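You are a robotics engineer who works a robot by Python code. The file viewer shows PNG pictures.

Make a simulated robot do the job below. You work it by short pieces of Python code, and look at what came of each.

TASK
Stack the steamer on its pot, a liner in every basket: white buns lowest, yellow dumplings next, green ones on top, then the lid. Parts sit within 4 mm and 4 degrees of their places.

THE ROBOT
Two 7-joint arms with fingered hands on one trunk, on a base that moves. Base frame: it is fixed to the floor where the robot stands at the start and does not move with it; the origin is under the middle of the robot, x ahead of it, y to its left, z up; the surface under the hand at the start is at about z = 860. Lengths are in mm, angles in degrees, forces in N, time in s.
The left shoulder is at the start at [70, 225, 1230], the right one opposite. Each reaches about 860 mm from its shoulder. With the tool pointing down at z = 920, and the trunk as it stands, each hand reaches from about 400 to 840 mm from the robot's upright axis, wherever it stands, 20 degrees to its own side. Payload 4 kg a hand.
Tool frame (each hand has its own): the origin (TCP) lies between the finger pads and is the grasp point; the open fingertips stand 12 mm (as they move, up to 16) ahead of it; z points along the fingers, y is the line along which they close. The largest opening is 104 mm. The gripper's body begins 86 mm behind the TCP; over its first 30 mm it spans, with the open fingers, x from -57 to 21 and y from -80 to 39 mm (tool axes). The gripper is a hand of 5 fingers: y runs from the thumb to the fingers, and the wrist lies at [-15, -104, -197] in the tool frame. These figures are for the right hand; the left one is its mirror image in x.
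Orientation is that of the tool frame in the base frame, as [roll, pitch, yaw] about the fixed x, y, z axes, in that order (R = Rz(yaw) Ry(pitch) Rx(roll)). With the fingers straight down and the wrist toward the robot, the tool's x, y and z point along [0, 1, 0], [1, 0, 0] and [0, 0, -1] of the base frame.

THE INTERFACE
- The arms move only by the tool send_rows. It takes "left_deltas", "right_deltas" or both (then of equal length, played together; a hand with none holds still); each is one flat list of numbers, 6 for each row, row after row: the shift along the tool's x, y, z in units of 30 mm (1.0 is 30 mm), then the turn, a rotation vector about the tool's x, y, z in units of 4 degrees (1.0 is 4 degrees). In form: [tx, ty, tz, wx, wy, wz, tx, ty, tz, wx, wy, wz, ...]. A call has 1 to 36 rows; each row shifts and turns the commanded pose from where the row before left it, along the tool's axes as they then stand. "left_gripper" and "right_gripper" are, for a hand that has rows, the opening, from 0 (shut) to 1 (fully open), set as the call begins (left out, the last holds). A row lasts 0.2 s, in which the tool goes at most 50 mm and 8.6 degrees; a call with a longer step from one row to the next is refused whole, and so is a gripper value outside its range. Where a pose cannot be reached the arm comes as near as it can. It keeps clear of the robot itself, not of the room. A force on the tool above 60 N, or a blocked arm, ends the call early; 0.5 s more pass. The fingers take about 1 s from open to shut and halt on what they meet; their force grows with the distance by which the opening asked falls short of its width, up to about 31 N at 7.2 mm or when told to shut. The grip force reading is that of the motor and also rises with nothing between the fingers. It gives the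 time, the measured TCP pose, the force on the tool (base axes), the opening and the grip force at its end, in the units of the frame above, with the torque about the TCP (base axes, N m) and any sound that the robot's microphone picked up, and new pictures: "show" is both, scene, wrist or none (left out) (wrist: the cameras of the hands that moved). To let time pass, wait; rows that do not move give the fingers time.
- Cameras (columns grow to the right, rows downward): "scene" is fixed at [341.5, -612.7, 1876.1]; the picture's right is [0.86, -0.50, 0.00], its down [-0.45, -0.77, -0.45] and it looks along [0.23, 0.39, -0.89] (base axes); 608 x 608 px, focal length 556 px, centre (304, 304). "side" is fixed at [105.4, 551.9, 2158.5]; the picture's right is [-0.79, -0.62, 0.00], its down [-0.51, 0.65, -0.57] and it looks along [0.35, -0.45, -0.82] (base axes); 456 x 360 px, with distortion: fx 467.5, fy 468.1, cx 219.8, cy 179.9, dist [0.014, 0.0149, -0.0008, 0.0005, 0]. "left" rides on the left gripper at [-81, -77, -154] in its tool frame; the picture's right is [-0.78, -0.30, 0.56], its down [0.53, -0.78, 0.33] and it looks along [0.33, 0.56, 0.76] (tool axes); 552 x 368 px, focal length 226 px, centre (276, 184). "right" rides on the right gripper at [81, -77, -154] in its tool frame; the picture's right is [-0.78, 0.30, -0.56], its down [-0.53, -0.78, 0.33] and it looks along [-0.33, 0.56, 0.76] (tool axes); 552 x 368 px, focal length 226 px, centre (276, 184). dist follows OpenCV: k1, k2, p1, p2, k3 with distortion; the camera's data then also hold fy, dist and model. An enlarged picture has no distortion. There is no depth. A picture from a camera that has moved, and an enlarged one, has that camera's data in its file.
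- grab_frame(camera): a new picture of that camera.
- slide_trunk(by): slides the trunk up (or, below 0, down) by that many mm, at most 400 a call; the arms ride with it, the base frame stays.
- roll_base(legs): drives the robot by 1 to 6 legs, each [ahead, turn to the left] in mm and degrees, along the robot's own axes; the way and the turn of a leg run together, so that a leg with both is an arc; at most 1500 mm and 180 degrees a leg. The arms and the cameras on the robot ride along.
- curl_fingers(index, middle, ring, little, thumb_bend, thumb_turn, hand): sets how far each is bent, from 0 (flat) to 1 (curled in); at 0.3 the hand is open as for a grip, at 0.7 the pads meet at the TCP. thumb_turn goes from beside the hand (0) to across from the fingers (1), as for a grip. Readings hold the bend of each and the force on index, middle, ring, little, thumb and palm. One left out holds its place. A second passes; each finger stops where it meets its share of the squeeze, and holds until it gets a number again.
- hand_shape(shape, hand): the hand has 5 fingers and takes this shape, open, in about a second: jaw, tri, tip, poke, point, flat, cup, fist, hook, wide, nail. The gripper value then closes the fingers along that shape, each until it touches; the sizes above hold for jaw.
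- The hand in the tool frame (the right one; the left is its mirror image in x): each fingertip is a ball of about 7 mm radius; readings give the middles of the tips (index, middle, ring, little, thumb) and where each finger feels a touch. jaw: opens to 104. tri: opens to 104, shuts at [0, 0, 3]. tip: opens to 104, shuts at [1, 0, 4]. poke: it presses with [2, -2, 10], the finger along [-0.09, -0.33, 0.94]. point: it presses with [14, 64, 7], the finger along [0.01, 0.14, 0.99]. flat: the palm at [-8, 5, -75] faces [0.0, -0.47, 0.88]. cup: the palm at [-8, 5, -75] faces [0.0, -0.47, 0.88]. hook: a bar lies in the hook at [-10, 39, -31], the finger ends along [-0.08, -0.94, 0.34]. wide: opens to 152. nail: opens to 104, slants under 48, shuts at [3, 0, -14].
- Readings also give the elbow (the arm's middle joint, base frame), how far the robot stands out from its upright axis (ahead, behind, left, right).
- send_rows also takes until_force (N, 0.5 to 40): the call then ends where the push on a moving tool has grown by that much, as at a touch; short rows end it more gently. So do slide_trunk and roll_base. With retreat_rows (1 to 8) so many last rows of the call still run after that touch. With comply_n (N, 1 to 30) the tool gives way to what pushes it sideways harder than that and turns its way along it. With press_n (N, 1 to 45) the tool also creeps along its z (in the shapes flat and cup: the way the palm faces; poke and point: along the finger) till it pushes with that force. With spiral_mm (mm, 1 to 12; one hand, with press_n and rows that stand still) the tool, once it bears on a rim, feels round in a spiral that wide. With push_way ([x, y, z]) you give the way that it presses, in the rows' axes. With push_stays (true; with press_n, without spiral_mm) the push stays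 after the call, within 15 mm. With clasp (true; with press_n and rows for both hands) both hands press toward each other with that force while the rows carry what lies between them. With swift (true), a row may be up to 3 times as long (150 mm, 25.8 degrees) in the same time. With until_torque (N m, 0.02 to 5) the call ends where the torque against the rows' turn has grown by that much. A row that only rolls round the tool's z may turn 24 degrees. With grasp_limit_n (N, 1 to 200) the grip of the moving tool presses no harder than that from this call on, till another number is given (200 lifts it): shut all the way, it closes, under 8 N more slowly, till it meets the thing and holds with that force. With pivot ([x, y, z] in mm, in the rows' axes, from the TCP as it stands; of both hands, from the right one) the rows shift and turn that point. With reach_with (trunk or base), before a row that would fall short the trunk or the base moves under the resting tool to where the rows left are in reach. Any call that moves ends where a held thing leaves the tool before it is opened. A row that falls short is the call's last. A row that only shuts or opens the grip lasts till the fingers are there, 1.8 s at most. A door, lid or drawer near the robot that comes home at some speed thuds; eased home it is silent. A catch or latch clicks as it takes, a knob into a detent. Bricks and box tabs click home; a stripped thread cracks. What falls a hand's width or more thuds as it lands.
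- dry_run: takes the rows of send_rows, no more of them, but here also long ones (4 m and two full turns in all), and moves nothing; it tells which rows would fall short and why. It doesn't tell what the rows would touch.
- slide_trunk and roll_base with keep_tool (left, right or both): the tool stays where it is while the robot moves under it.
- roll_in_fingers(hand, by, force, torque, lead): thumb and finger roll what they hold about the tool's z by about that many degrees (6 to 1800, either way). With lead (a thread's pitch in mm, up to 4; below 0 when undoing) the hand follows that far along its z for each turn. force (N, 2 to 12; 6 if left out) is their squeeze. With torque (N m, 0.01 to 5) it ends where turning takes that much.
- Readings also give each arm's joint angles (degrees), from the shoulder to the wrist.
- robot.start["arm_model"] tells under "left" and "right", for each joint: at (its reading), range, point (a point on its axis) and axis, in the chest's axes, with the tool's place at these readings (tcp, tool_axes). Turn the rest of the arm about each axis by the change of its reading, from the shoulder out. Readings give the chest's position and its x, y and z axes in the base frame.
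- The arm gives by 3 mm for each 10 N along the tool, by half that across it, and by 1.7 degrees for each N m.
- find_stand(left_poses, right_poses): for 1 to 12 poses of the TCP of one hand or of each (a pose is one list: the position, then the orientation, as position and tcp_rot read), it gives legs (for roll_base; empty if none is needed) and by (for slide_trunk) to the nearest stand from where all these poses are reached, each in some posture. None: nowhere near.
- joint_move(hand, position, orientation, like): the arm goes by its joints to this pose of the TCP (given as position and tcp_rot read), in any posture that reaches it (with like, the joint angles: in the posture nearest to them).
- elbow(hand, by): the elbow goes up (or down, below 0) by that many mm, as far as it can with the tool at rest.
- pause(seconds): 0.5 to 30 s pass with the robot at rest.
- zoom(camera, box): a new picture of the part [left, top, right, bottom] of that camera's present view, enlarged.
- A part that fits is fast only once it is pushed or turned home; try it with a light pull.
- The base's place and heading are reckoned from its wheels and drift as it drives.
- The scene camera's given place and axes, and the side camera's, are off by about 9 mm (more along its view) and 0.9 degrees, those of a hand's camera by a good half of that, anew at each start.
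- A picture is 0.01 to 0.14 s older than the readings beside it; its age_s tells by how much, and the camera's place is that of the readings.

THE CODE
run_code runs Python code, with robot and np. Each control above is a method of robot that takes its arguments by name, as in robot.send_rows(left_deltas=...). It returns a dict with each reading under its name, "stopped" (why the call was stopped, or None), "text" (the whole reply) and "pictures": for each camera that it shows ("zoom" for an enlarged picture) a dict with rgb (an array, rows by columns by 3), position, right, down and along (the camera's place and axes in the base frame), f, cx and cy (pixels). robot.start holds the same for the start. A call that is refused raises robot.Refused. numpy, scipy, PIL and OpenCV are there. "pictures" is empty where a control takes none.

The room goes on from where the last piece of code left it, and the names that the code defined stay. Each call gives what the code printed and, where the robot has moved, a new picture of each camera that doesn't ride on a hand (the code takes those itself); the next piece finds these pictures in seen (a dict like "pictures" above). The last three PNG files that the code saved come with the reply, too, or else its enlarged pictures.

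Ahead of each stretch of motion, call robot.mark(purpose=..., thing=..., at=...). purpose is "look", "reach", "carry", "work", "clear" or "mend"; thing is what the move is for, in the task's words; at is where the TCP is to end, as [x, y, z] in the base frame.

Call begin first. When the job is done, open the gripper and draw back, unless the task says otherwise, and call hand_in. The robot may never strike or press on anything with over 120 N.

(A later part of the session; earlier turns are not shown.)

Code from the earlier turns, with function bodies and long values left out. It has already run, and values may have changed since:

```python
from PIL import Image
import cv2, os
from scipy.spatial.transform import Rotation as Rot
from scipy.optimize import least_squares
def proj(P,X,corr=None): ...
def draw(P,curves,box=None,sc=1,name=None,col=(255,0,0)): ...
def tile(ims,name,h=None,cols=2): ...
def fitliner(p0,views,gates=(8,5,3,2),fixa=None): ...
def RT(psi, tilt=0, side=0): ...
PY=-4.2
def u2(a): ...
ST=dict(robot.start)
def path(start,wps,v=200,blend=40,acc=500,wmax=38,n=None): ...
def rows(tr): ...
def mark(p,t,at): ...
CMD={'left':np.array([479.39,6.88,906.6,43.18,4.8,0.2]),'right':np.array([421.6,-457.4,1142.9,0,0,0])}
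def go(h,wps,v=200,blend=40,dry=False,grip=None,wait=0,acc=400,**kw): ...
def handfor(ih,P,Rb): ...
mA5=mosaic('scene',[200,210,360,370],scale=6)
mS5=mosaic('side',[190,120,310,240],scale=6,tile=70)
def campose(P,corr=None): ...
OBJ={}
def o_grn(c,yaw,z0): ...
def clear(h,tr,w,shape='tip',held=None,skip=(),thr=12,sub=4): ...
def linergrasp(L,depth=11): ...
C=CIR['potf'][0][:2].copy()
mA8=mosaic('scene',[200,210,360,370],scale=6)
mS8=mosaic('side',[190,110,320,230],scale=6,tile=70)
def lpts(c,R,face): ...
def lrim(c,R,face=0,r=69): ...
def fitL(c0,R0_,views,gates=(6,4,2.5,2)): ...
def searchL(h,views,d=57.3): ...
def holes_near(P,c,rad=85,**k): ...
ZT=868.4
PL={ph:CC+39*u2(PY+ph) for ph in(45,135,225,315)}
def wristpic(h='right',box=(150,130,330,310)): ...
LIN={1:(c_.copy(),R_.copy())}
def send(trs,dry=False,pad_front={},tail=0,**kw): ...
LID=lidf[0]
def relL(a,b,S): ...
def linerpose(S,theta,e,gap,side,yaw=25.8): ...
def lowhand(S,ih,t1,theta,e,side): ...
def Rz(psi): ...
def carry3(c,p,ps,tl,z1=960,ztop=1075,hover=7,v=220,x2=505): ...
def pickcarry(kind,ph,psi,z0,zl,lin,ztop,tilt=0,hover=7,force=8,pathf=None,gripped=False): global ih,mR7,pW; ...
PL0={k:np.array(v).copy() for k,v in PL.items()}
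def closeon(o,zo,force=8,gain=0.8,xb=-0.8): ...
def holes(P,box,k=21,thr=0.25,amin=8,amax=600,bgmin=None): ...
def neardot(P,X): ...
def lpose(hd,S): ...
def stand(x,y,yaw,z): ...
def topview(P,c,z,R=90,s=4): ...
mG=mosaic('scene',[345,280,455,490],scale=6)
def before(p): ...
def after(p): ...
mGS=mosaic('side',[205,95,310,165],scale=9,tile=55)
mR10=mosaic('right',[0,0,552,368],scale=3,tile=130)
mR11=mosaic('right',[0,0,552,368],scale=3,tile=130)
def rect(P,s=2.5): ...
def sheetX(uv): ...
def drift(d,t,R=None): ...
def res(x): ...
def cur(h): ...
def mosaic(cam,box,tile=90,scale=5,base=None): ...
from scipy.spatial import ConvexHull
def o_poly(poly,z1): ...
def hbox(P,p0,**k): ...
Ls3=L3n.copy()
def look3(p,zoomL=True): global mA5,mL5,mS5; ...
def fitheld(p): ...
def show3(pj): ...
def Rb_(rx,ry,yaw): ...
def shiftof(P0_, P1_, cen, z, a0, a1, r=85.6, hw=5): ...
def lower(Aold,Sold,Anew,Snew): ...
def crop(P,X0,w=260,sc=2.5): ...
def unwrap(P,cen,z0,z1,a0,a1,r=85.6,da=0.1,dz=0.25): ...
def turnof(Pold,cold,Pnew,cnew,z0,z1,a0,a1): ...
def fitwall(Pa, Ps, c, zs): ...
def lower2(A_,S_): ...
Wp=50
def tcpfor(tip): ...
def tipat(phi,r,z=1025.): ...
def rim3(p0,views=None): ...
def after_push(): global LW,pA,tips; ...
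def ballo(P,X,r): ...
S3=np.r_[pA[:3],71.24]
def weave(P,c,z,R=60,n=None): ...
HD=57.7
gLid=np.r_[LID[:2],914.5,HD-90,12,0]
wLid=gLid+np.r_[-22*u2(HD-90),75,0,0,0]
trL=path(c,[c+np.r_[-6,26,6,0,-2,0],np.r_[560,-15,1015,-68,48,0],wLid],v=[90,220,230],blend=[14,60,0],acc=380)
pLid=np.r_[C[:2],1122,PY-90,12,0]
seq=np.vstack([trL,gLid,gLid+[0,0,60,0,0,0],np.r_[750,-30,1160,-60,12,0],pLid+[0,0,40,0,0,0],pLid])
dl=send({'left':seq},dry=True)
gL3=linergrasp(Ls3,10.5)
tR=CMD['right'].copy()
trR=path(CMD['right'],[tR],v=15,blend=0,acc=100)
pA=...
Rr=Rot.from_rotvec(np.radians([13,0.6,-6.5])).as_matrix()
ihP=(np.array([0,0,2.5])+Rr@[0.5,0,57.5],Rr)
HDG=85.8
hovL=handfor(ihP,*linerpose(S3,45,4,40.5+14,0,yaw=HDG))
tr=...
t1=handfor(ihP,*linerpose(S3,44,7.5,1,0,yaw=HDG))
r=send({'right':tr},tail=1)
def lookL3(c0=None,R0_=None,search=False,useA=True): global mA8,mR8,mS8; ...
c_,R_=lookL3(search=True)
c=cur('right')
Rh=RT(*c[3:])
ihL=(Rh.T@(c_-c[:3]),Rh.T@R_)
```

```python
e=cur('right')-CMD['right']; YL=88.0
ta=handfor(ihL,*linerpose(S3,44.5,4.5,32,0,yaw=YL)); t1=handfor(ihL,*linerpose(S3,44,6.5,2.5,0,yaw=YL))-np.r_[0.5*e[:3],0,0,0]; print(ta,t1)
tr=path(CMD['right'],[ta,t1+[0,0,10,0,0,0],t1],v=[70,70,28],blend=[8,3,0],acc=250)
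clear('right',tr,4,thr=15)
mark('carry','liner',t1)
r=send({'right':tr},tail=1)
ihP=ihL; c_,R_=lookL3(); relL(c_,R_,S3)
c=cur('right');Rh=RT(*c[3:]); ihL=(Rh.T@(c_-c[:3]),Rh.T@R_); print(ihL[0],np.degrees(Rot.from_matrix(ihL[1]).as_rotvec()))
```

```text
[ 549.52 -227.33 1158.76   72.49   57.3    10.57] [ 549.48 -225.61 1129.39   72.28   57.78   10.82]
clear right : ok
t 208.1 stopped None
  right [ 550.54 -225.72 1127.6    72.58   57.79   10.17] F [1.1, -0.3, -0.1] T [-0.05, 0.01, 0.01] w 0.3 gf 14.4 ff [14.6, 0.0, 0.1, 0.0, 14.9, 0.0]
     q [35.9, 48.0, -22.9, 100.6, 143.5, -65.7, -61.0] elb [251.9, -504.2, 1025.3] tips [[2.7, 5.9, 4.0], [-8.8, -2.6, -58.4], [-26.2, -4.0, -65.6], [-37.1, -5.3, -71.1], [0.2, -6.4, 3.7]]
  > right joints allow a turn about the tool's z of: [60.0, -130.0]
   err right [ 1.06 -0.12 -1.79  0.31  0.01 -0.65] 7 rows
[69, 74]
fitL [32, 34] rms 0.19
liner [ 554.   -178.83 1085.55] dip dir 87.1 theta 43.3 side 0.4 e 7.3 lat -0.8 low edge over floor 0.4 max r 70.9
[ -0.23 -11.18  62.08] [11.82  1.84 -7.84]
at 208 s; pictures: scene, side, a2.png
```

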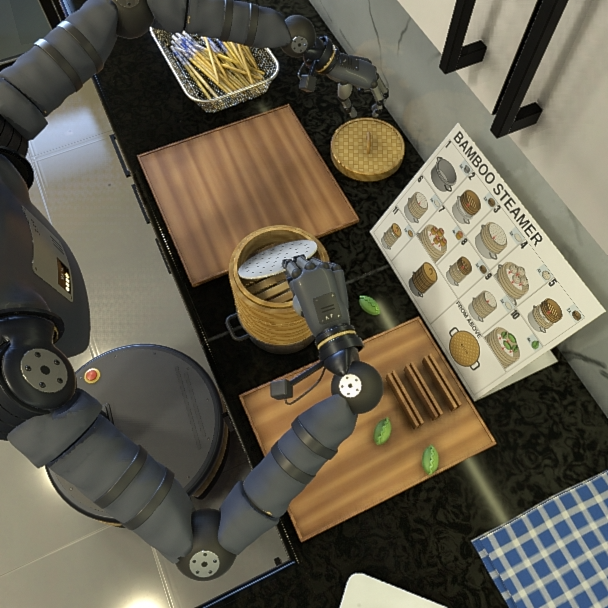

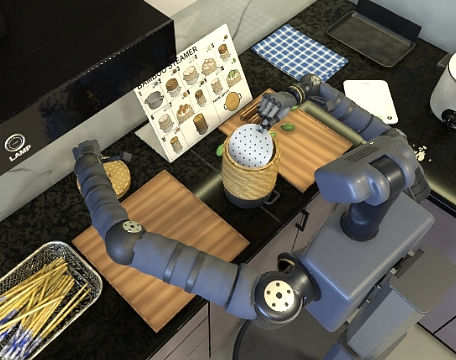

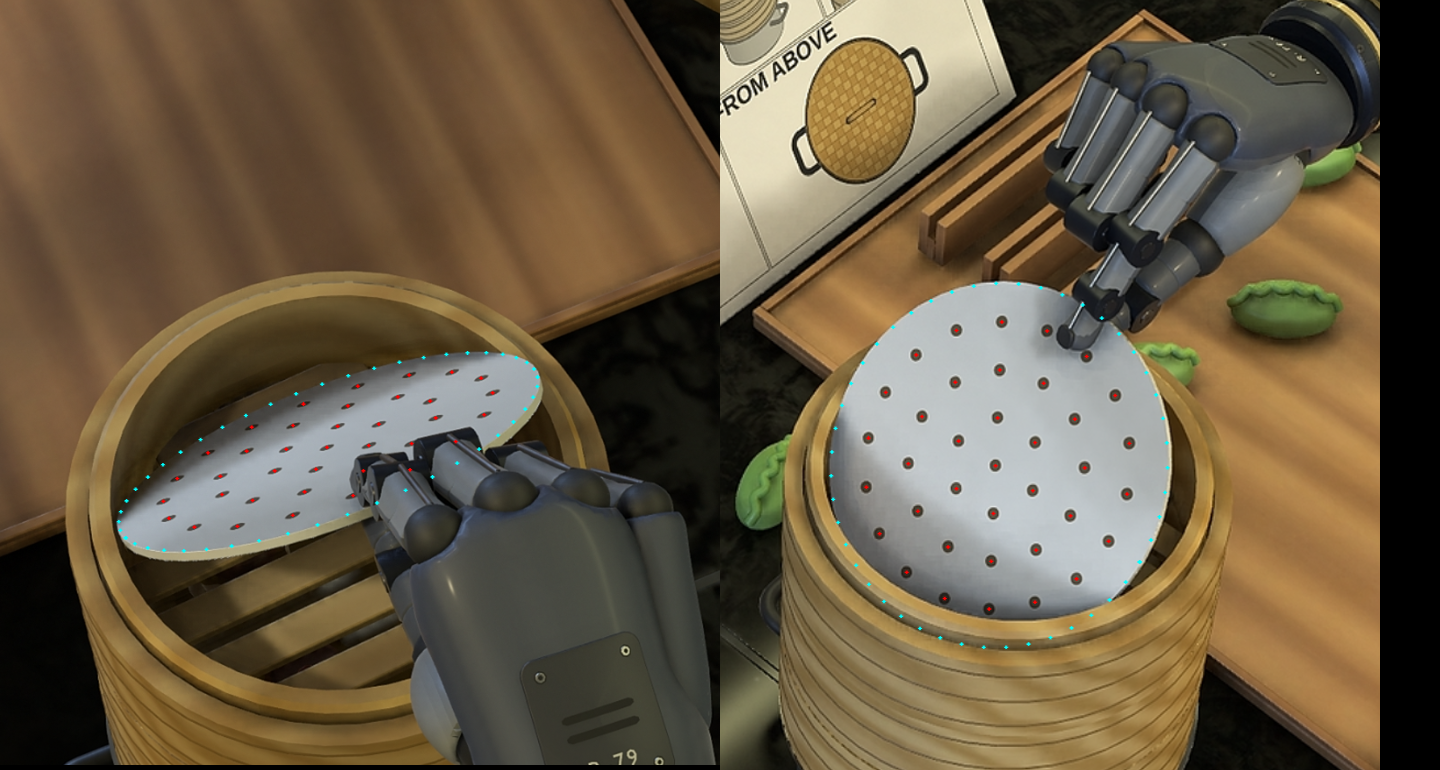

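```python
def lowhand3(S,ih,t1,theta,e,side,yaw):
    pv=np.array([1,0,3.]); q=ih[1].T@(pv-ih[0]); cen,R=linerpose(S,theta,e,0,side,yaw=yaw); return np.r_[cen+R@q-RT(*t1[3:])@pv,t1[3:]]
e=cur('right')-CMD['right']
t2=lowhand3(S3,ihL,CMD['right'],30.5,6.5,0.4,87.5)-np.r_[0.5*e[:3],0,0,0]; print(CMD['right'],t2)
tr=path(CMD['right'],[t2],v=22,blend=0,acc=100); clear('right',tr,4,thr=10)
mark('carry','liner',t2)
r=send({'right':tr},tail=2,until_force=3); print(r.get('right_touch'))
cen,R=linerpose(S3,30,7.3,0,2,yaw=87)
c_,R_=lookL3(c0=cen,R0_=R); relL(c_,R_,S3)
```

```text
[ 549.48 -225.61 1129.39   72.28   57.78   10.82] [ 548.74 -234.3  1105.14   72.28   57.78   10.82]
clear right : ok
t 210.1 stopped None
  right [ 550.93 -235.42 1102.     72.64   57.81    9.98] F [-0.3, 0.6, 0.2] T [0.05, 0.01, -0.02] w 0.3 gf 14.8 ff [14.2, 0.0, 0.0, 0.0, 14.1, 0.1]
     q [33.3, 48.2, -22.9, 98.6, 144.3, -67.6, -65.0] elb [243.4, -506.2, 1020.9] tips [[2.1, 5.1, 4.7], [-8.8, -2.6, -58.4], [-26.2, -4.0, -65.6], [-37.1, -5.3, -71.1], [1.3, -6.8, 3.1]]
  > right joints allow a turn about the tool's z of: [60.0, -130.0]
   err right [ 2.19 -1.13 -3.14  0.36  0.03 -0.84] 9 rows
[[2.2, 1.2, 3.7], None, None, None, [0.1, -2.2, 2.9]]
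[70, 90]
fitL [34, 31] rms 0.19
liner [ 553.45 -179.07 1071.92] dip dir 84.5 theta 29.3 side 3.3 e 7.0 lat 0.1 low edge over floor 0.1 max r 70.9
at 210 s; pictures: scene, side, a2.png
```

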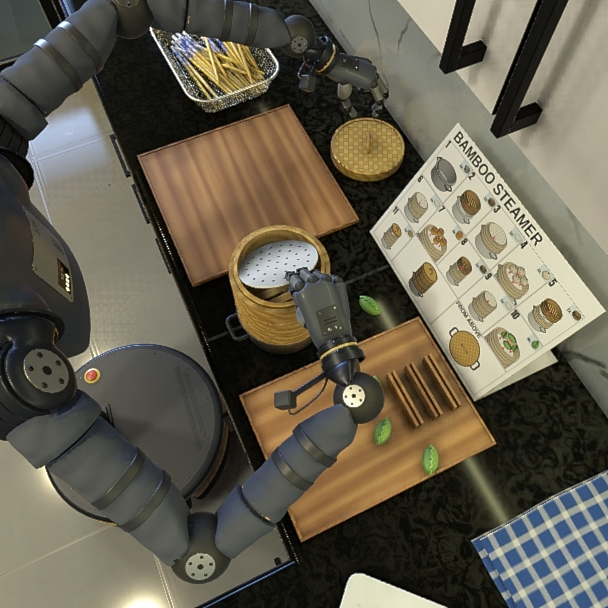

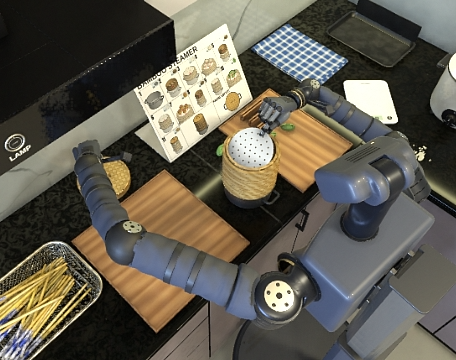

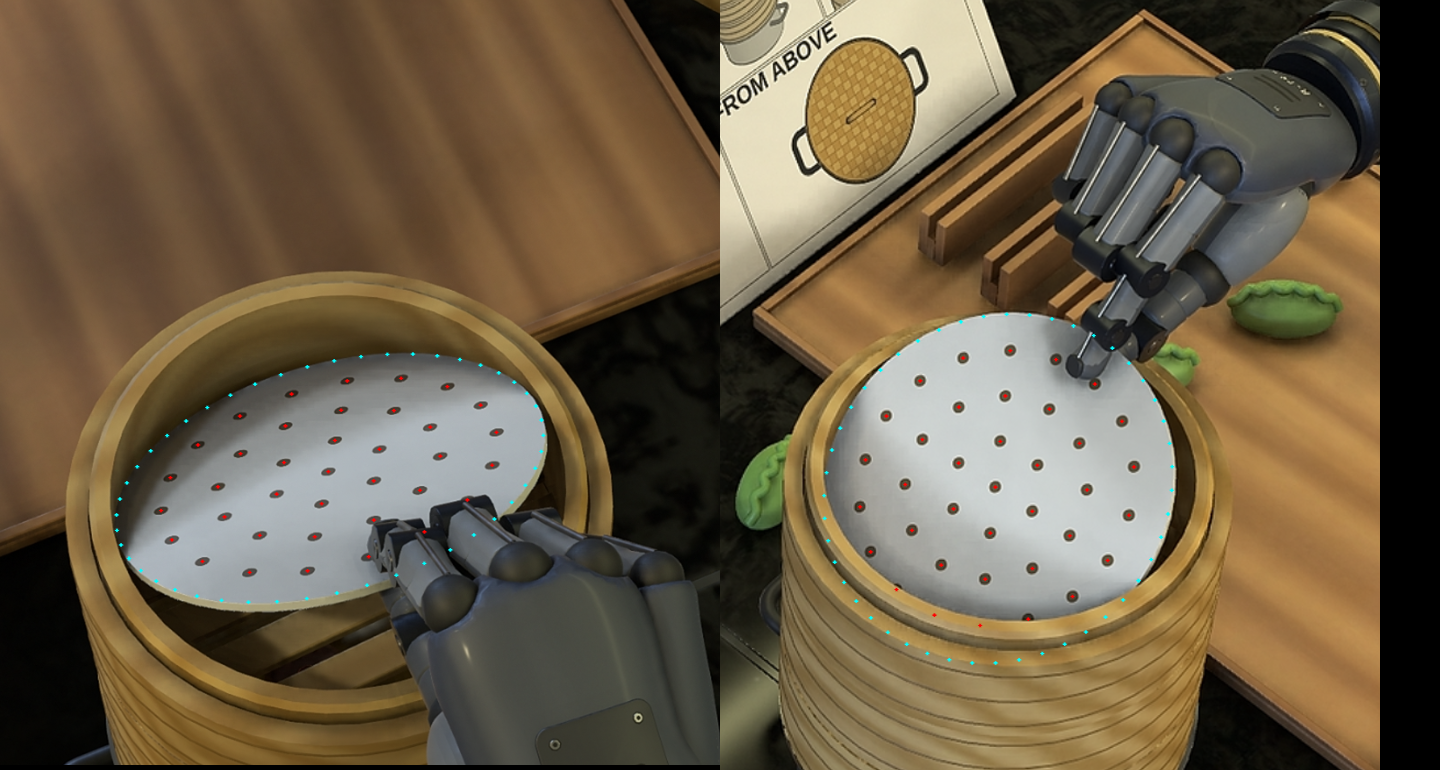

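```python
t4=CMD['right']+np.r_[-36*u2(84),4,0,0,0]
e=cur('right')-CMD['right']; tr=path(CMD['right'],[t4],120,40,500); clear('right',tr+e,12,thr=8)
mark('clear','liner',t4)
r=go('right',[t4],v=120,acc=500,grip=12,wait=2)
c_,R_=lookL3(c0=np.r_[S3[:2]+[0,1],1038],R0_=RT(87.8,90)); print(c_, c_[:2]-S3[:2],c_[:2]-C[:2], np.degrees(np.arctan2(R_[1,2],R_[0,2])), R_[:,1])
look3(pA); pA=rim3(pA)
```

```text
clear right : S3~thumb 5.8@0.0/3
t 212.3 stopped None
  right [ 544.18 -270.61 1107.5    72.48   57.79   10.17] F [0.1, -0.5, -1.3] T [0.0, 0.01, -0.01] w 11.0 gf 0.1 ff [0.0, 0.0, 0.0, 0.1, 0.1, 0.0]
     q [31.8, 49.5, -17.8, 95.6, 145.4, -73.3, -64.4] elb [230.8, -510.6, 1020.3] tips [[0.8, 12.9, 3.8], [-7.5, -4.3, -47.6], [-25.4, -7.0, -56.6], [-36.0, -8.4, -62.4], [0.3, -14.1, 3.4]]
  > right joints allow a turn about the tool's z of: [220.0, -120.0]
   err right [-0.8  -0.52 -1.64  0.21  0.01 -0.65] 5 rows
[97, 101]
fitL [31, 31] rms 0.25
[ 552.98 -184.98 1038.04] [0.13 1.09] [1.73 0.91] 87.62379525821835 [-0. -0.  1.]
rim3 - C [1.57 0.02] rms 0.13 232
at 212 s; pictures: scene, side, a2.png, a1.png
```

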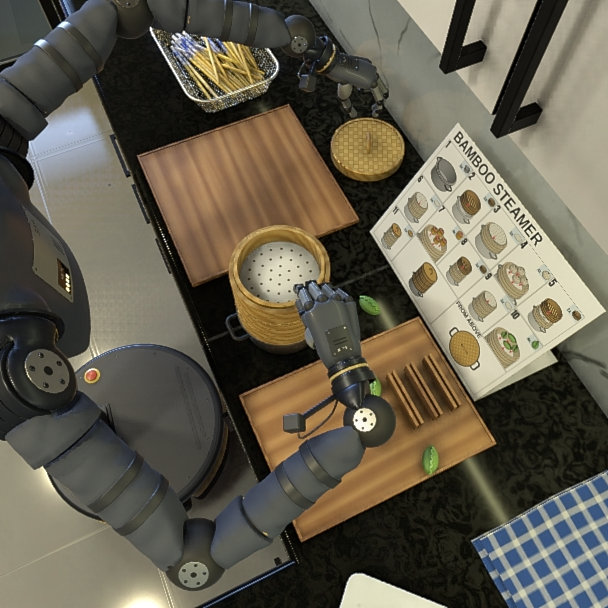

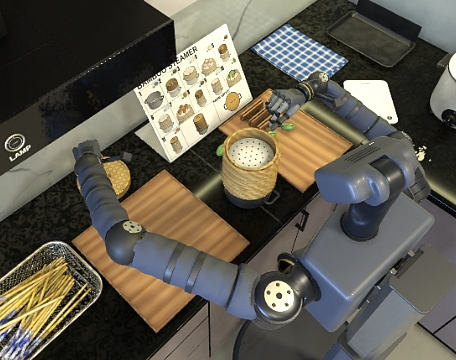

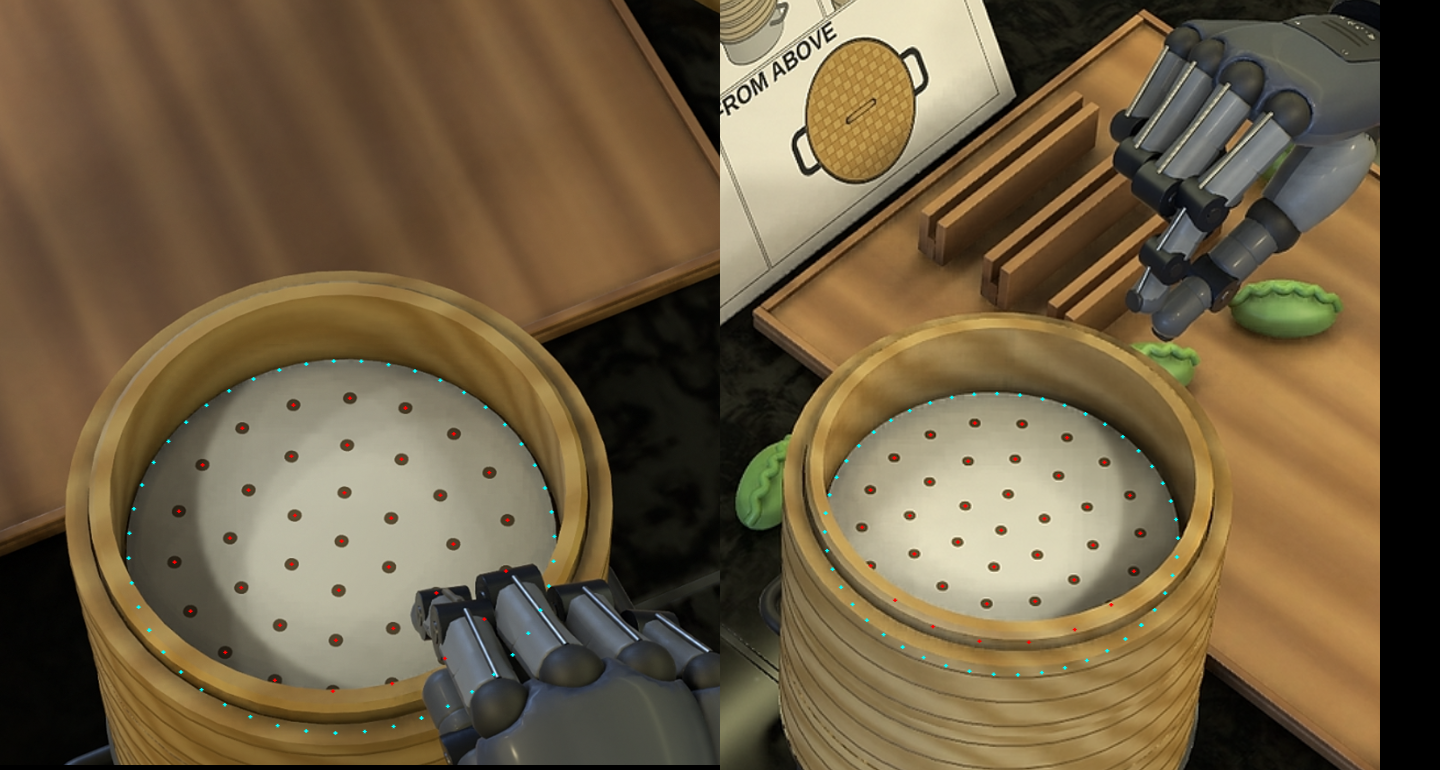

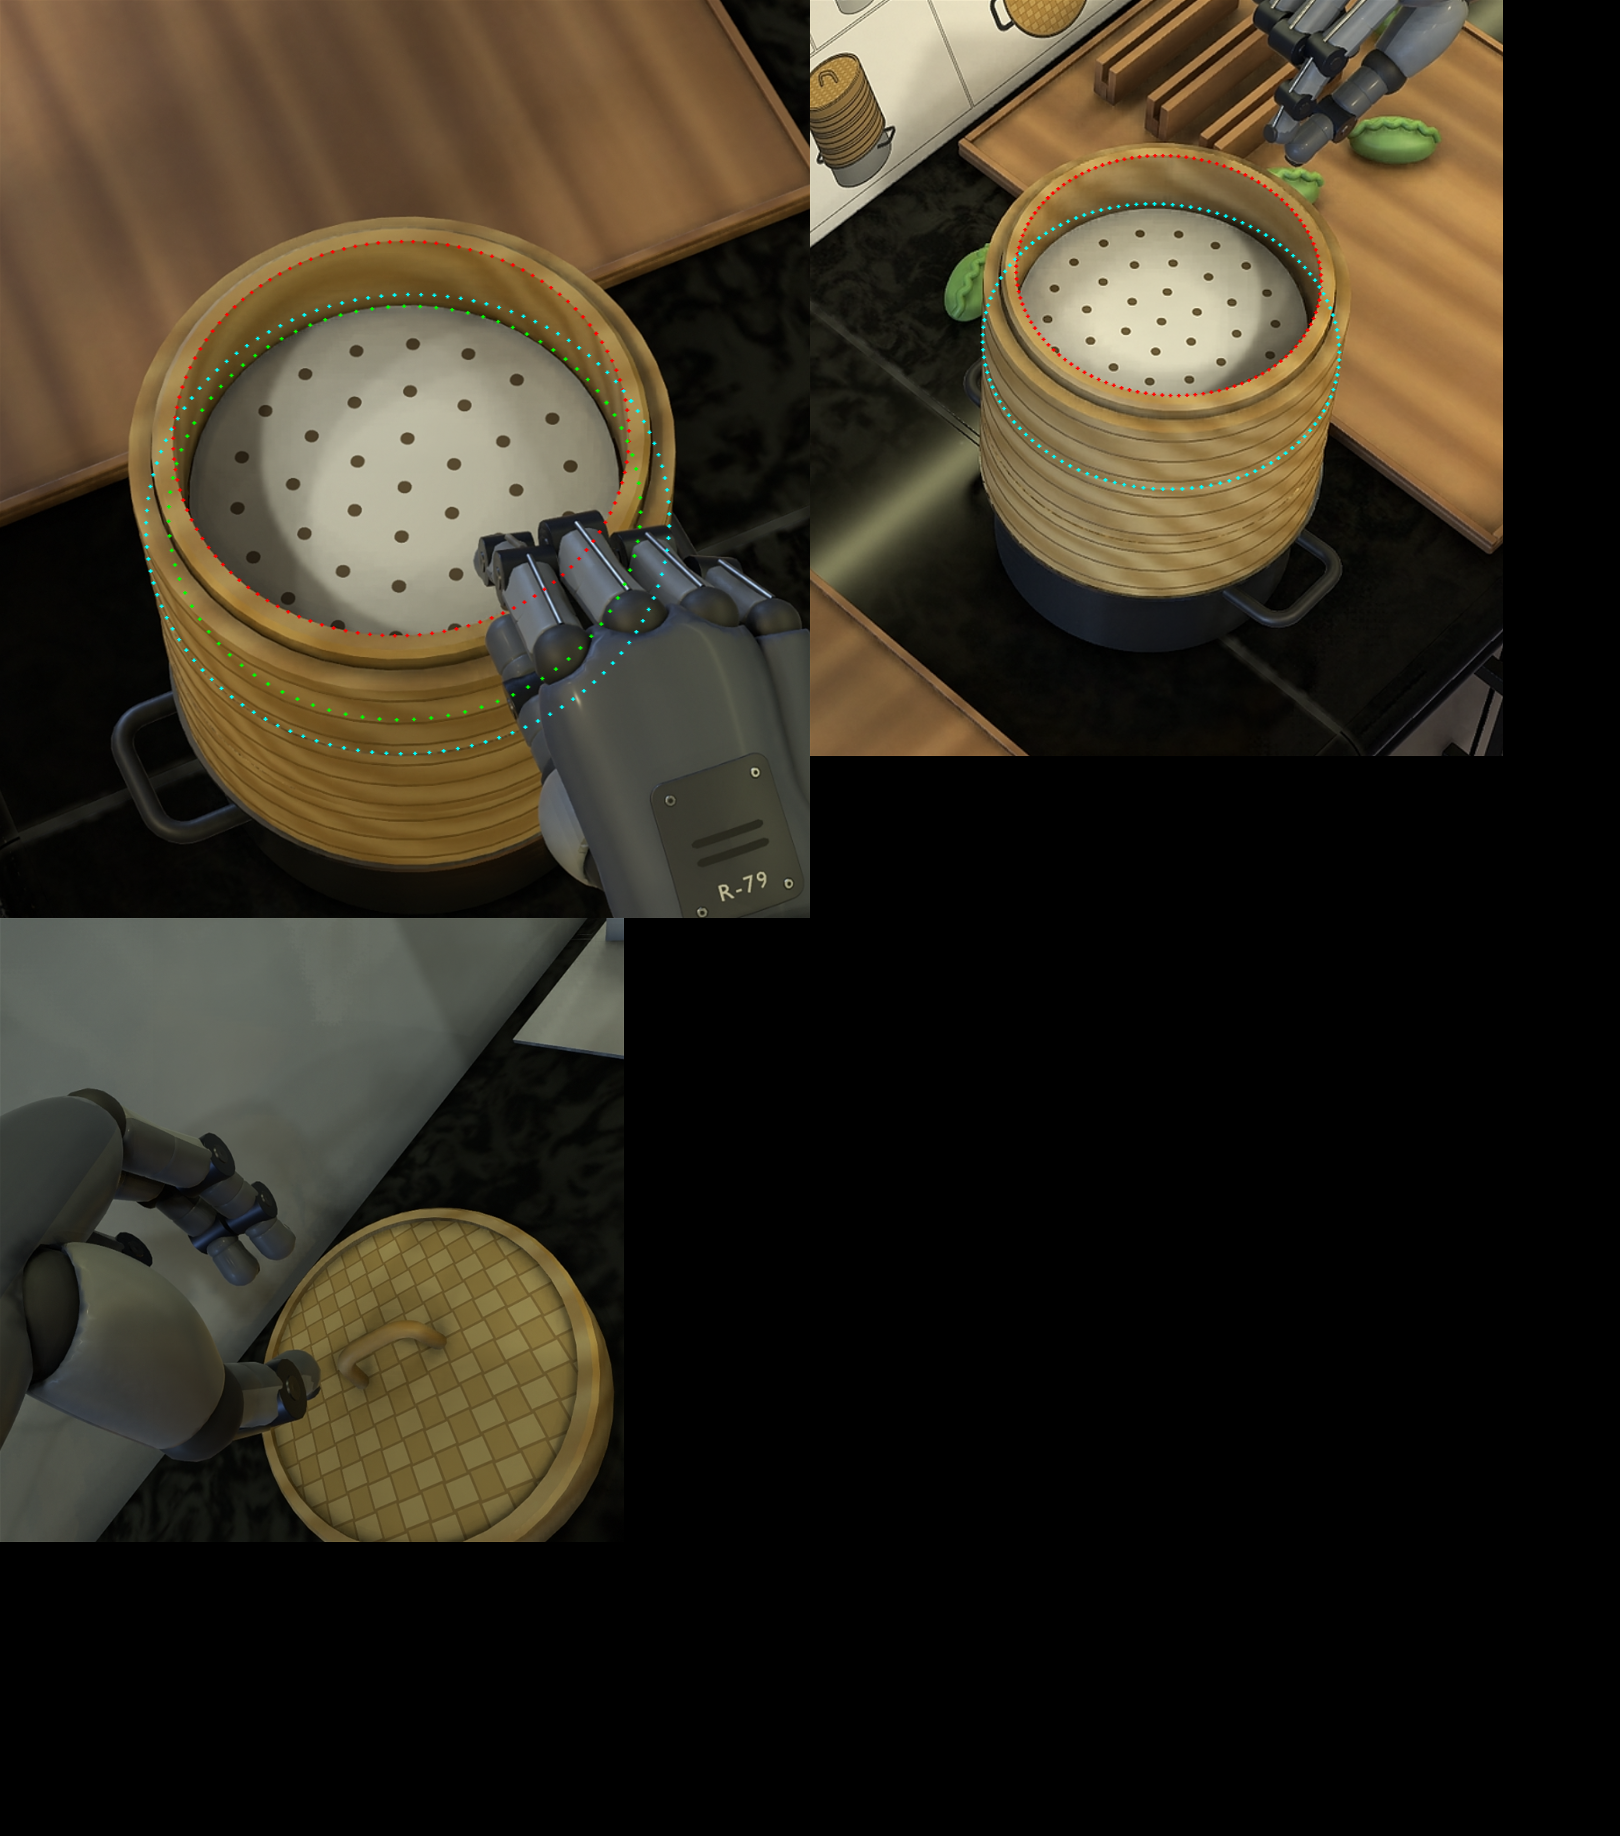

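```python
LIN[3]=(c_.copy(),R_.copy()); ZL3=1039.9; S3=np.r_[pA[:3],71.24]
GP={0:np.array([717,-254,861,105.]),1:np.array([622,-408,ZT,55.]),2:np.array([592,-481,ZT,42.]),3:np.array([636,-567,ZT,58.])}
def cropat(P,X,half=42,size=420,curves=[]):
    q=proj(P,np.atleast_2d(X))[0]; w=half*P['f']/np.linalg.norm(X-campose(P)[0]); return draw(P,curves,[q[0]-w,q[1]-w,q[0]+w,q[1]+w],sc=size/(2*w))
ims=[]
for i in range(4):
    for P in (mG,mGS,mR10,mR11): ims.append(cropat(P,GP[i][:3]+[0,0,12]))
tile(ims,'a1.png',cols=4)
```

```text
at 212 s; pictures: a1.png
```

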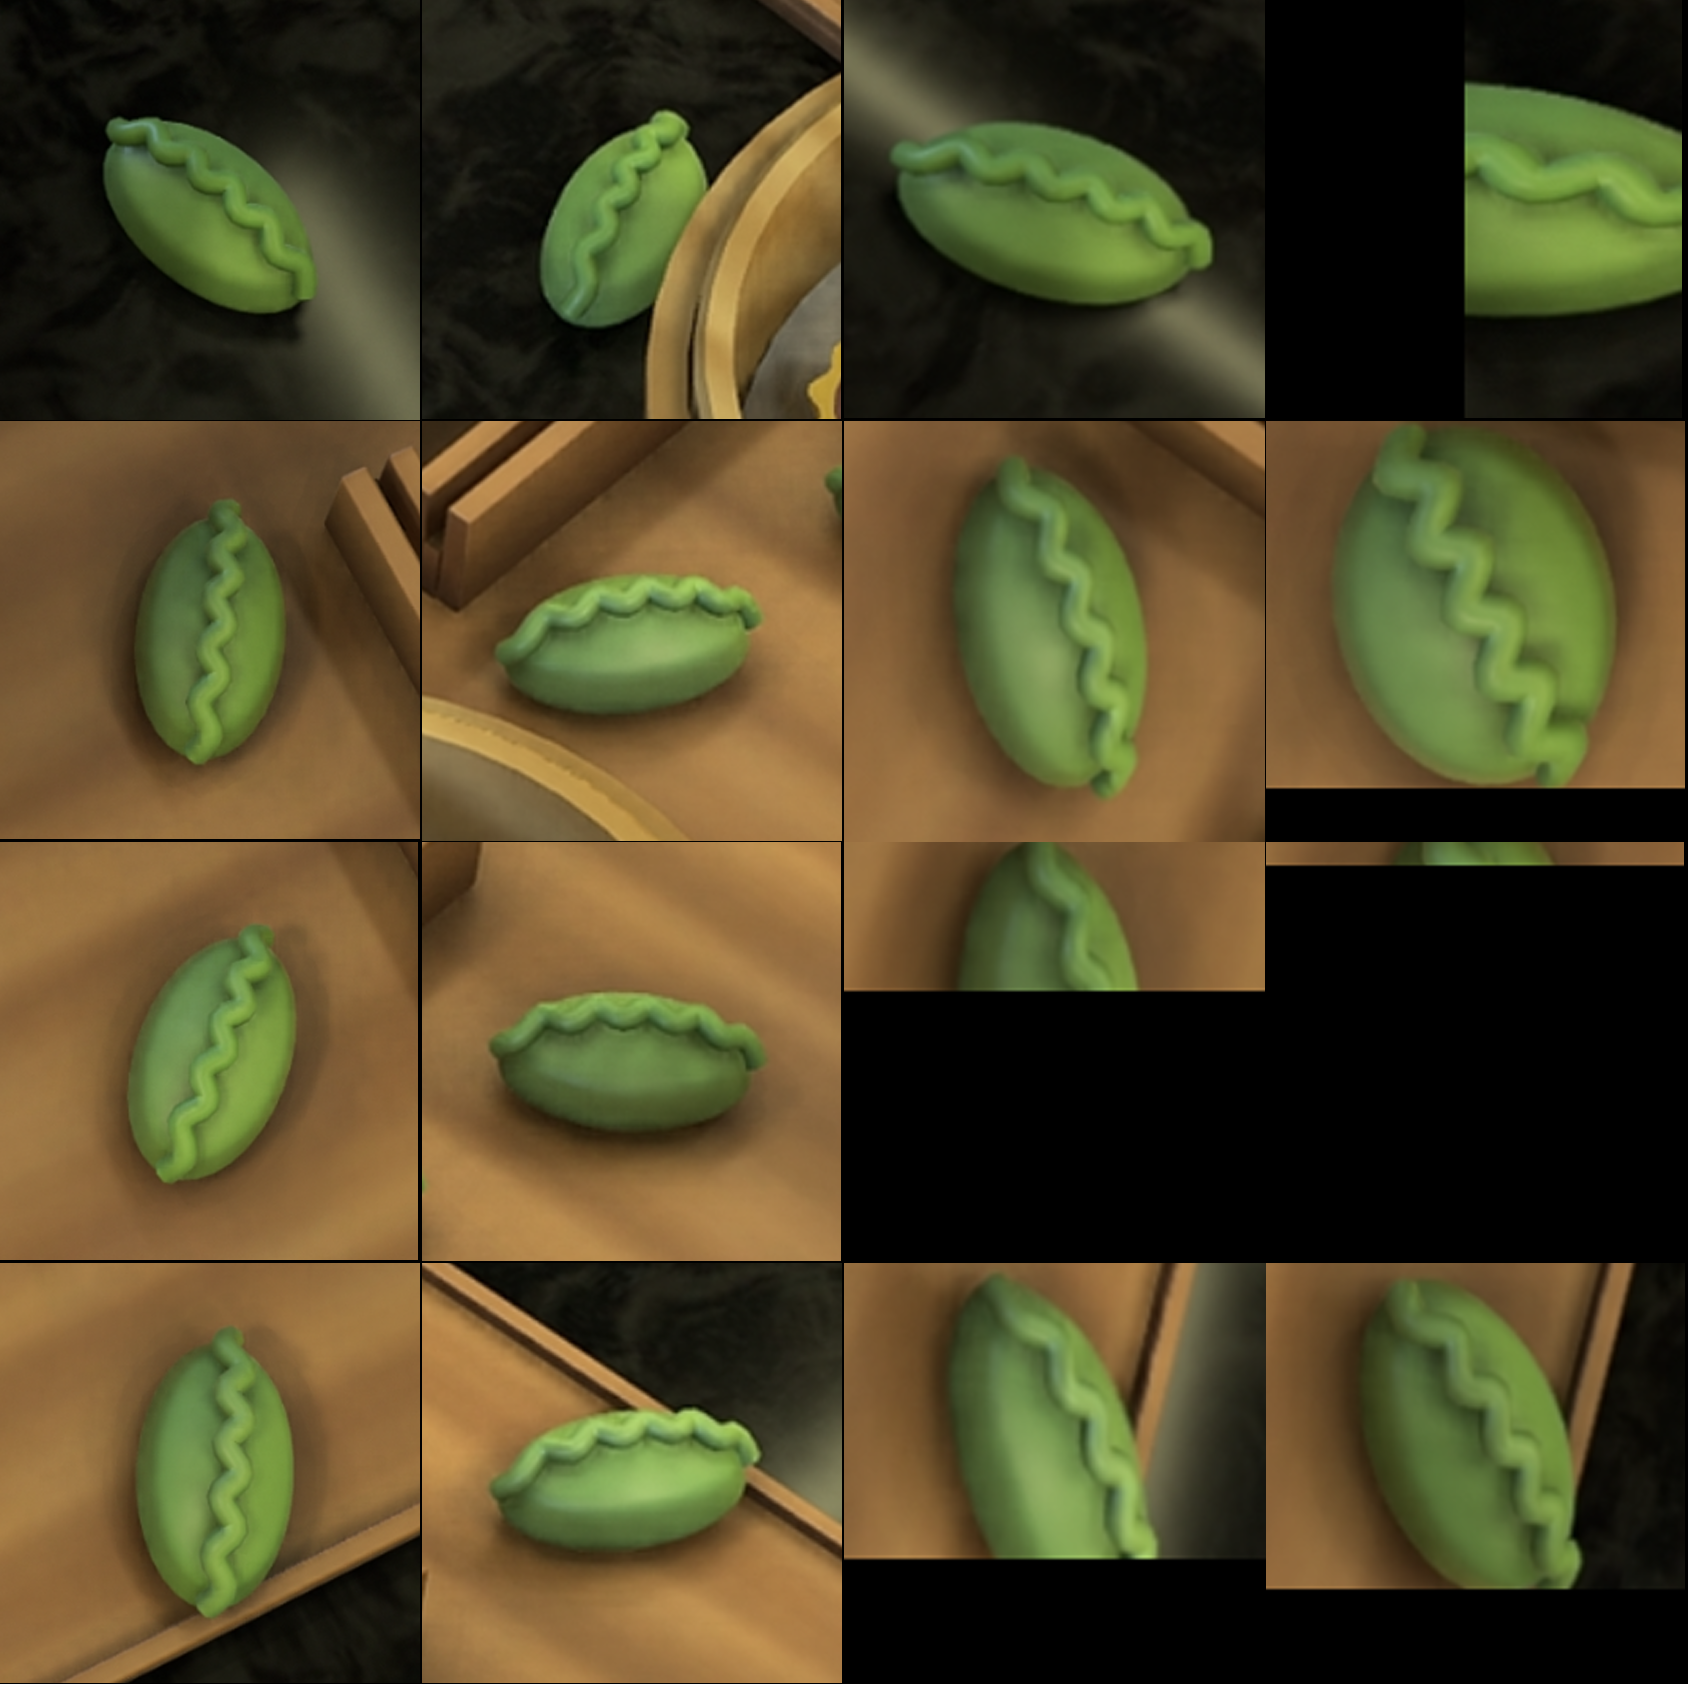

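```python
def gmask(P,X,half=45):
    q=proj(P,np.atleast_2d(X))[0]; w=1.6*half*P['f']/np.linalg.norm(X-campose(P)[0]); H_,W_=P['rgb'].shape[:2]
    b=[int(max(0,q[0]-w)),int(max(0,q[1]-w)),int(min(W_,q[0]+w)),int(min(H_,q[1]+w))]
    a=cv2.GaussianBlur(P['rgb'][b[1]:b[3],b[0]:b[2]].astype(np.float32),(0,0),0.8)+1; r,g,bl_=a[...,0],a[...,1],a[...,2]
    kr=1.0 if P['cam']!='left' else 1.12
    m=((g-kr*r>0.10*g)&(g/bl_>1.3)&(g>28)).astype(np.uint8); m=cv2.morphologyEx(m,cv2.MORPH_CLOSE,np.ones((5,5),np.uint8))
    n,lab,st,cen=cv2.connectedComponentsWithStats(m)
    if n<2: return None,b
    cand=[i for i in range(1,n) if st[i,4]>150]
    i=min(cand,key=lambda i:np.linalg.norm(cen[i]+b[:2]-q)); return (lab==i).astype(np.uint8),b
def gcont(P,X):
    m,b=gmask(P,X); c=max(cv2.findContours(m,cv2.RETR_EXTERNAL,cv2.CHAIN_APPROX_NONE)[0],key=len)[:,0].astype(float)
    c=np.stack([np.convolve(np.r_[c[-3:,k],c[:,k],c[:3,k]],np.ones(7)/7,'valid') for k in(0,1)],1)
    t=np.roll(c,-3,0)-np.roll(c,3,0); nr=np.c_[t[:,1],-t[:,0]]; nr/=np.linalg.norm(nr,axis=1)[:,None]+1e-9
    if ((c-c.mean(0))*nr).sum()<0: nr=-nr
    return c+0.5*nr+b[:2]+0.5,nr
ZR=np.array([0,2,5,8,11,14,17,20.])
def gmodel(s):
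    a,b=s[0],s[1]; sa=np.r_[s[2:5],1,s[5:9]]; t=np.linspace(0,2*np.pi,72,endpoint=False); zz=np.linspace(0,20,21); sc_=np.interp(zz,ZR,sa)
    B=np.stack([a*sc_[:,None]*np.cos(t),b*sc_[:,None]*np.sin(t),zz[:,None]+0*t],-1).reshape(-1,3)
    L,z1,H,A,k,r=s[9:15]; u=np.linspace(-1,1,81); Rg=np.c_[L*u,A*np.sin(k*u),z1+H*(1-np.abs(u)**s[15])]
    return B,Rg,r
def gworld(X,p):
    R=Rz(p[3]) if len(p)<6 else Rz(p[3])@Rot.from_rotvec(np.radians([p[4],p[5],0])).as_matrix(); return p[:3]+X@R.T
def gdist(P,pts,p,s,mod=None):
    B,Rg,r=mod or gmodel(s); q=proj(P,gworld(B,p)); Xr=gworld(Rg,p); qr=proj(P,Xr); t,R=campose(P); k=P['f']/((p[:3]-t)@R[:,2])
    hq=ConvexHull(q).equations; d1=(pts@hq[:,:2].T+hq[:,2]).max(1)/k
    d2=np.linalg.norm(pts[:,None]-qr[None],axis=2).min(1)/k-r
    return np.minimum(d1,d2)
GOBS=[]
for i in range(4):
    for nm,P in (('A',mG),('S',mGS),('R0',mR10),('R1',mR11)):
        if (i,nm) in [(0,'R1'),(2,'R0'),(2,'R1')]: continue
        c,nr=gcont(P,GP[i][:3]+[0,0,12]); ok=(c[:,1]<P['rgb'].shape[0]-9)&(c[:,0]>9)
        if (i,nm)==(0,'S'): ok&=(nr@[0.85,0.5]<0.75)
        GOBS.append((i,P,c[ok][::3]))
s0=np.array([25,14.5,.75,.88,.97,.95,.82,.62,.35,25,12,11,1.6,5.5*np.pi,2.3,2.3])
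def res(x,sg):
    s=x[:16].copy(); s[12]*=sg; mod=gmodel(s); out=[]
    for i,P,c in GOBS: out.append(gdist(P,c,np.r_[x[16+3*i:18+3*i],GP[i][2],x[18+3*i]],s,mod))
    out.append((x[2:9]-s0[2:9])*3); return np.concatenate(out)
x0=np.r_[s0,np.concatenate([GP[i][[0,1,3]] for i in range(4)])]
sols=[least_squares(res,x0,args=(sg,),loss='soft_l1',f_scale=.4,max_nfev=25) for sg in (1,-1)]
for s in sols: print(round(s.cost,1),s.x[:16],s.x[16:].reshape(4,3).tolist())
j=int(np.argmin([s.cost for s in sols])); GS=sols[j].x[:16].copy(); GS[12]*=(1,-1)[j]
for i in range(4): GP[i]=np.r_[sols[j].x[16+3*i:18+3*i],GP[i][2],sols[j].x[18+3*i]]
def gcurves(p,s=None):
    B,Rg,r=gmodel(GS if s is None else s); return [gworld(Rg,p),gworld(B[72*8:72*9:2],p),gworld(B[:72:2],p)]
tile([cropat(P,GP[i][:3]+[0,0,12],curves=gcurves(GP[i])) for i,P,c in GOBS[:12]],'a1.png',cols=4)
```

```text
175.0 [23.87 13.58  0.74  0.87  1.03  0.99  0.82  0.7   0.35 25.05 10.74 10.86  1.98 15.74  2.26  3.67] [[717.9123442553296, -253.08111917563707, 104.06224746181623], [623.6034582182384, -407.75967631706567, 49.25093168480516], [593.2802924624515, -481.4669717503334, 35.170339028387595], [638.2807585801936, -567.7728002266618, 49.7359192329266]]
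178.8 [24.14 13.58  0.73  0.88  1.03  0.99  0.82  0.7   0.35 27.36  9.04 15.09  1.91 18.37  0.8   5.85] [[717.9801903212152, -253.09657832574393, 103.34679659115815], [623.6534712440956, -407.7705425640017, 49.43106603174413], [593.2829360124997, -481.48817637701455, 35.64400139494672], [638.2912421021638, -567.7225297504099, 49.10031735796039]]
at 212 s; pictures: a1.png
```

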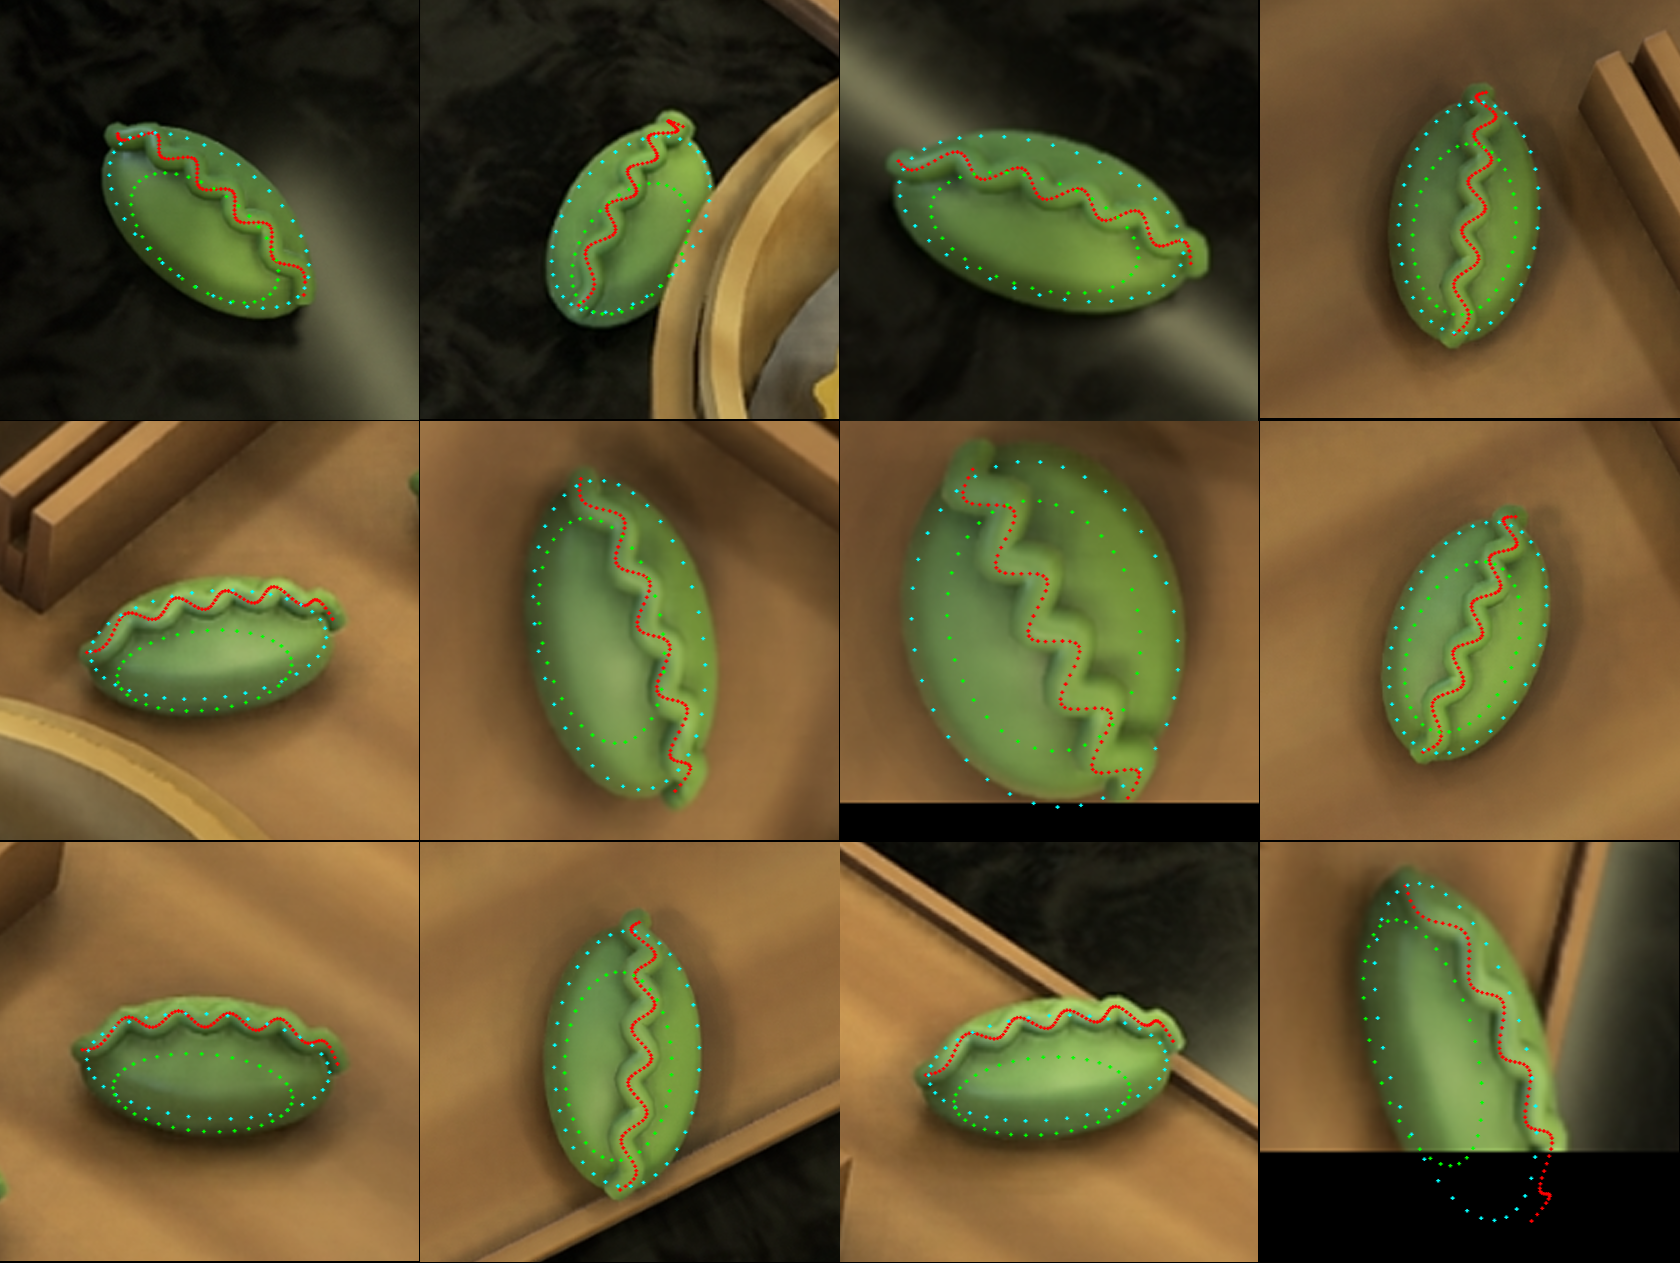

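```python
GS[12]=1.5; GMOD=gmodel(GS)
def gfit(views,p0,free=(0,1,3),gates=(4,2.5,1.5,1.0),prior=None,quiet=False):
    p=np.r_[p0,0,0][:6].astype(float); free=list(free); cs=[]
    for P in views:
        try: cs.append((P,gcont(P,p[:3]+[0,0,12])[0][::2]))
        except Exception as e_: pass
    for g in gates:
        use=[]
        for P,c in cs:
            d=gdist(P,c,p,GS,GMOD); use.append((P,c[(d>-g)&(d<g*1.5)]))
        def res(x):
            q=p.copy(); q[free]=x; r=[gdist(P,c,q,GS,GMOD) for P,c in use if len(c)]
            if prior is not None: r.append((x-np.r_[p0,0,0][free])/np.array(prior))
            return np.concatenate(r)
        s=least_squares(res,p[free],loss='cauchy',f_scale=.5); p[free]=s.x
    if not quiet: print('gfit',[P['cam'] for P,_ in use],p,['%d/%d'%(len(u),len(c)) for (_,u),(_,c) in zip(use,cs)],'rms %.2f'%np.sqrt(np.mean(s.fun**2)))
    return p
for i in range(4):
    for k,P,c in GOBS:
        if k==i and P['cam']!='right': gfit([P],GP[i])
    GP[i]=gfit([mG,mGS],GP[i])[:4]; OBJ['G%d'%i]=o_grn(GP[i][:2],GP[i][3],GP[i][2])
for k in PL: PL[k]=PL0[k]+0.5*(LIN[3][0][:2]-C[:2])
GY={135:41.6,315:41.6,225:131.6,45:131.6}; WG=66
g=np.r_[GP[1][:2],ZT+14,GP[1][3],0,0]; hv=g+[0,0,20,0,0,0]; c=CMD['right']
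tr=path(c,[np.r_[575,-350,1100,62,34,5],np.r_[g[:2],965,g[3:]],hv+[0,0,10,0,0,0],hv],v=[200,230,150,50],blend=[45,20,4,0],acc=420)
clear('right',np.vstack([tr,g]),WG,thr=15,skip=['table'])
pp=np.r_[PL[135],ZL3+14,GY[135],0,0]
d=send({'right':np.vstack([tr,g,g+[0,0,230,0,0,0],pp+[0,0,60,0,0,0],pp])},dry=True)
if 'every row' in d['text']:
    mark('reach','green dumpling',g); r=send({'right':tr},right_gripper=WG/104)
    mR7=wristpic(); pw=gfit([mR7],GP[1]); c=cur('right'); print(RT(*c[3:]).T@(pw[:3]-c[:3]))
    tips=c[:3]+np.array(ST['right_fingertips'])[[0,4]]@RT(*c[3:]).T
    Image.fromarray(draw(mR7,gcurves(pw)+[np.vstack([ballo(mR7,x,7.2) for x in tips])])).save('a1.png')
```

```text
gfit ['scene'] [ 717.29 -253.43  861.    105.3     0.      0.  ] ['158/173'] rms 0.69
gfit ['side'] [ 718.54 -251.68  861.    107.61    0.      0.  ] ['98/139'] rms 0.45
gfit ['scene', 'side'] [ 718.62 -253.34  861.    101.36    0.      0.  ] ['144/173', '108/139'] rms 0.75
gfit ['scene'] [ 622.79 -407.73  868.4    49.34    0.      0.  ] ['161/181'] rms 0.36
gfit ['side'] [ 623.09 -407.82  868.4    49.32    0.      0.  ] ['144/145'] rms 0.34
gfit ['scene', 'side'] [ 622.95 -407.78  868.4    49.47    0.      0.  ] ['170/181', '144/145'] rms 0.39
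gfit ['scene'] [ 593.2  -481.42  868.4    35.37    0.      0.  ] ['190/190'] rms 0.18
gfit ['side'] [ 593.9  -481.37  868.4    35.71    0.      0.  ] ['136/146'] rms 0.32
gfit ['scene', 'side'] [ 593.33 -481.42  868.4    35.26    0.      0.  ] ['190/190', '139/146'] rms 0.32
gfit ['scene'] [ 637.95 -567.59  868.4    49.74    0.      0.  ] ['200/200'] rms 0.18
gfit ['side'] [ 638.02 -568.13  868.4    51.3     0.      0.  ] ['143/143'] rms 0.31
gfit ['scene', 'side'] [ 637.97 -567.68  868.4    50.07    0.      0.  ] ['200/200', '143/143'] rms 0.32
clear right : rack0~middle 13.5@14.0/14; G1~index 6.0@14.0/14; S3~thumb 11.4@0.0/14
17 rows: every row is in reach
t 215.4 stopped None
  right [ 625.97 -407.04  902.3    49.42    0.2    -0.2 ] F [-0.1, -0.7, 0.2] T [-0.01, 0.0, -0.01] w 69.0 gf 0.0 ff [0.1, 0.1, 0.0, 0.0, 0.0, 0.0]
     q [47.9, 53.8, -44.1, 84.4, 90.2, -68.5, -43.6] elb [263.9, -527.9, 1071.7] tips [[0.3, 40.3, 3.8], [-7.5, -4.3, -47.6], [-25.4, -7.0, -56.6], [-36.0, -8.4, -62.4], [0.2, -40.9, 3.2]]
  > right joints allow a turn about the tool's z of: [200.0, -130.0]
   err right [ 3.02  0.74 -0.1  -0.05  0.2  -0.2 ] 13 rows
gfit ['right'] [ 624.14 -408.65  868.4    49.12    0.      0.  ] ['258/258'] rms 0.25
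[ 0.46 -2.54 33.89]
at 215 s; pictures: scene, side, a1.png
```

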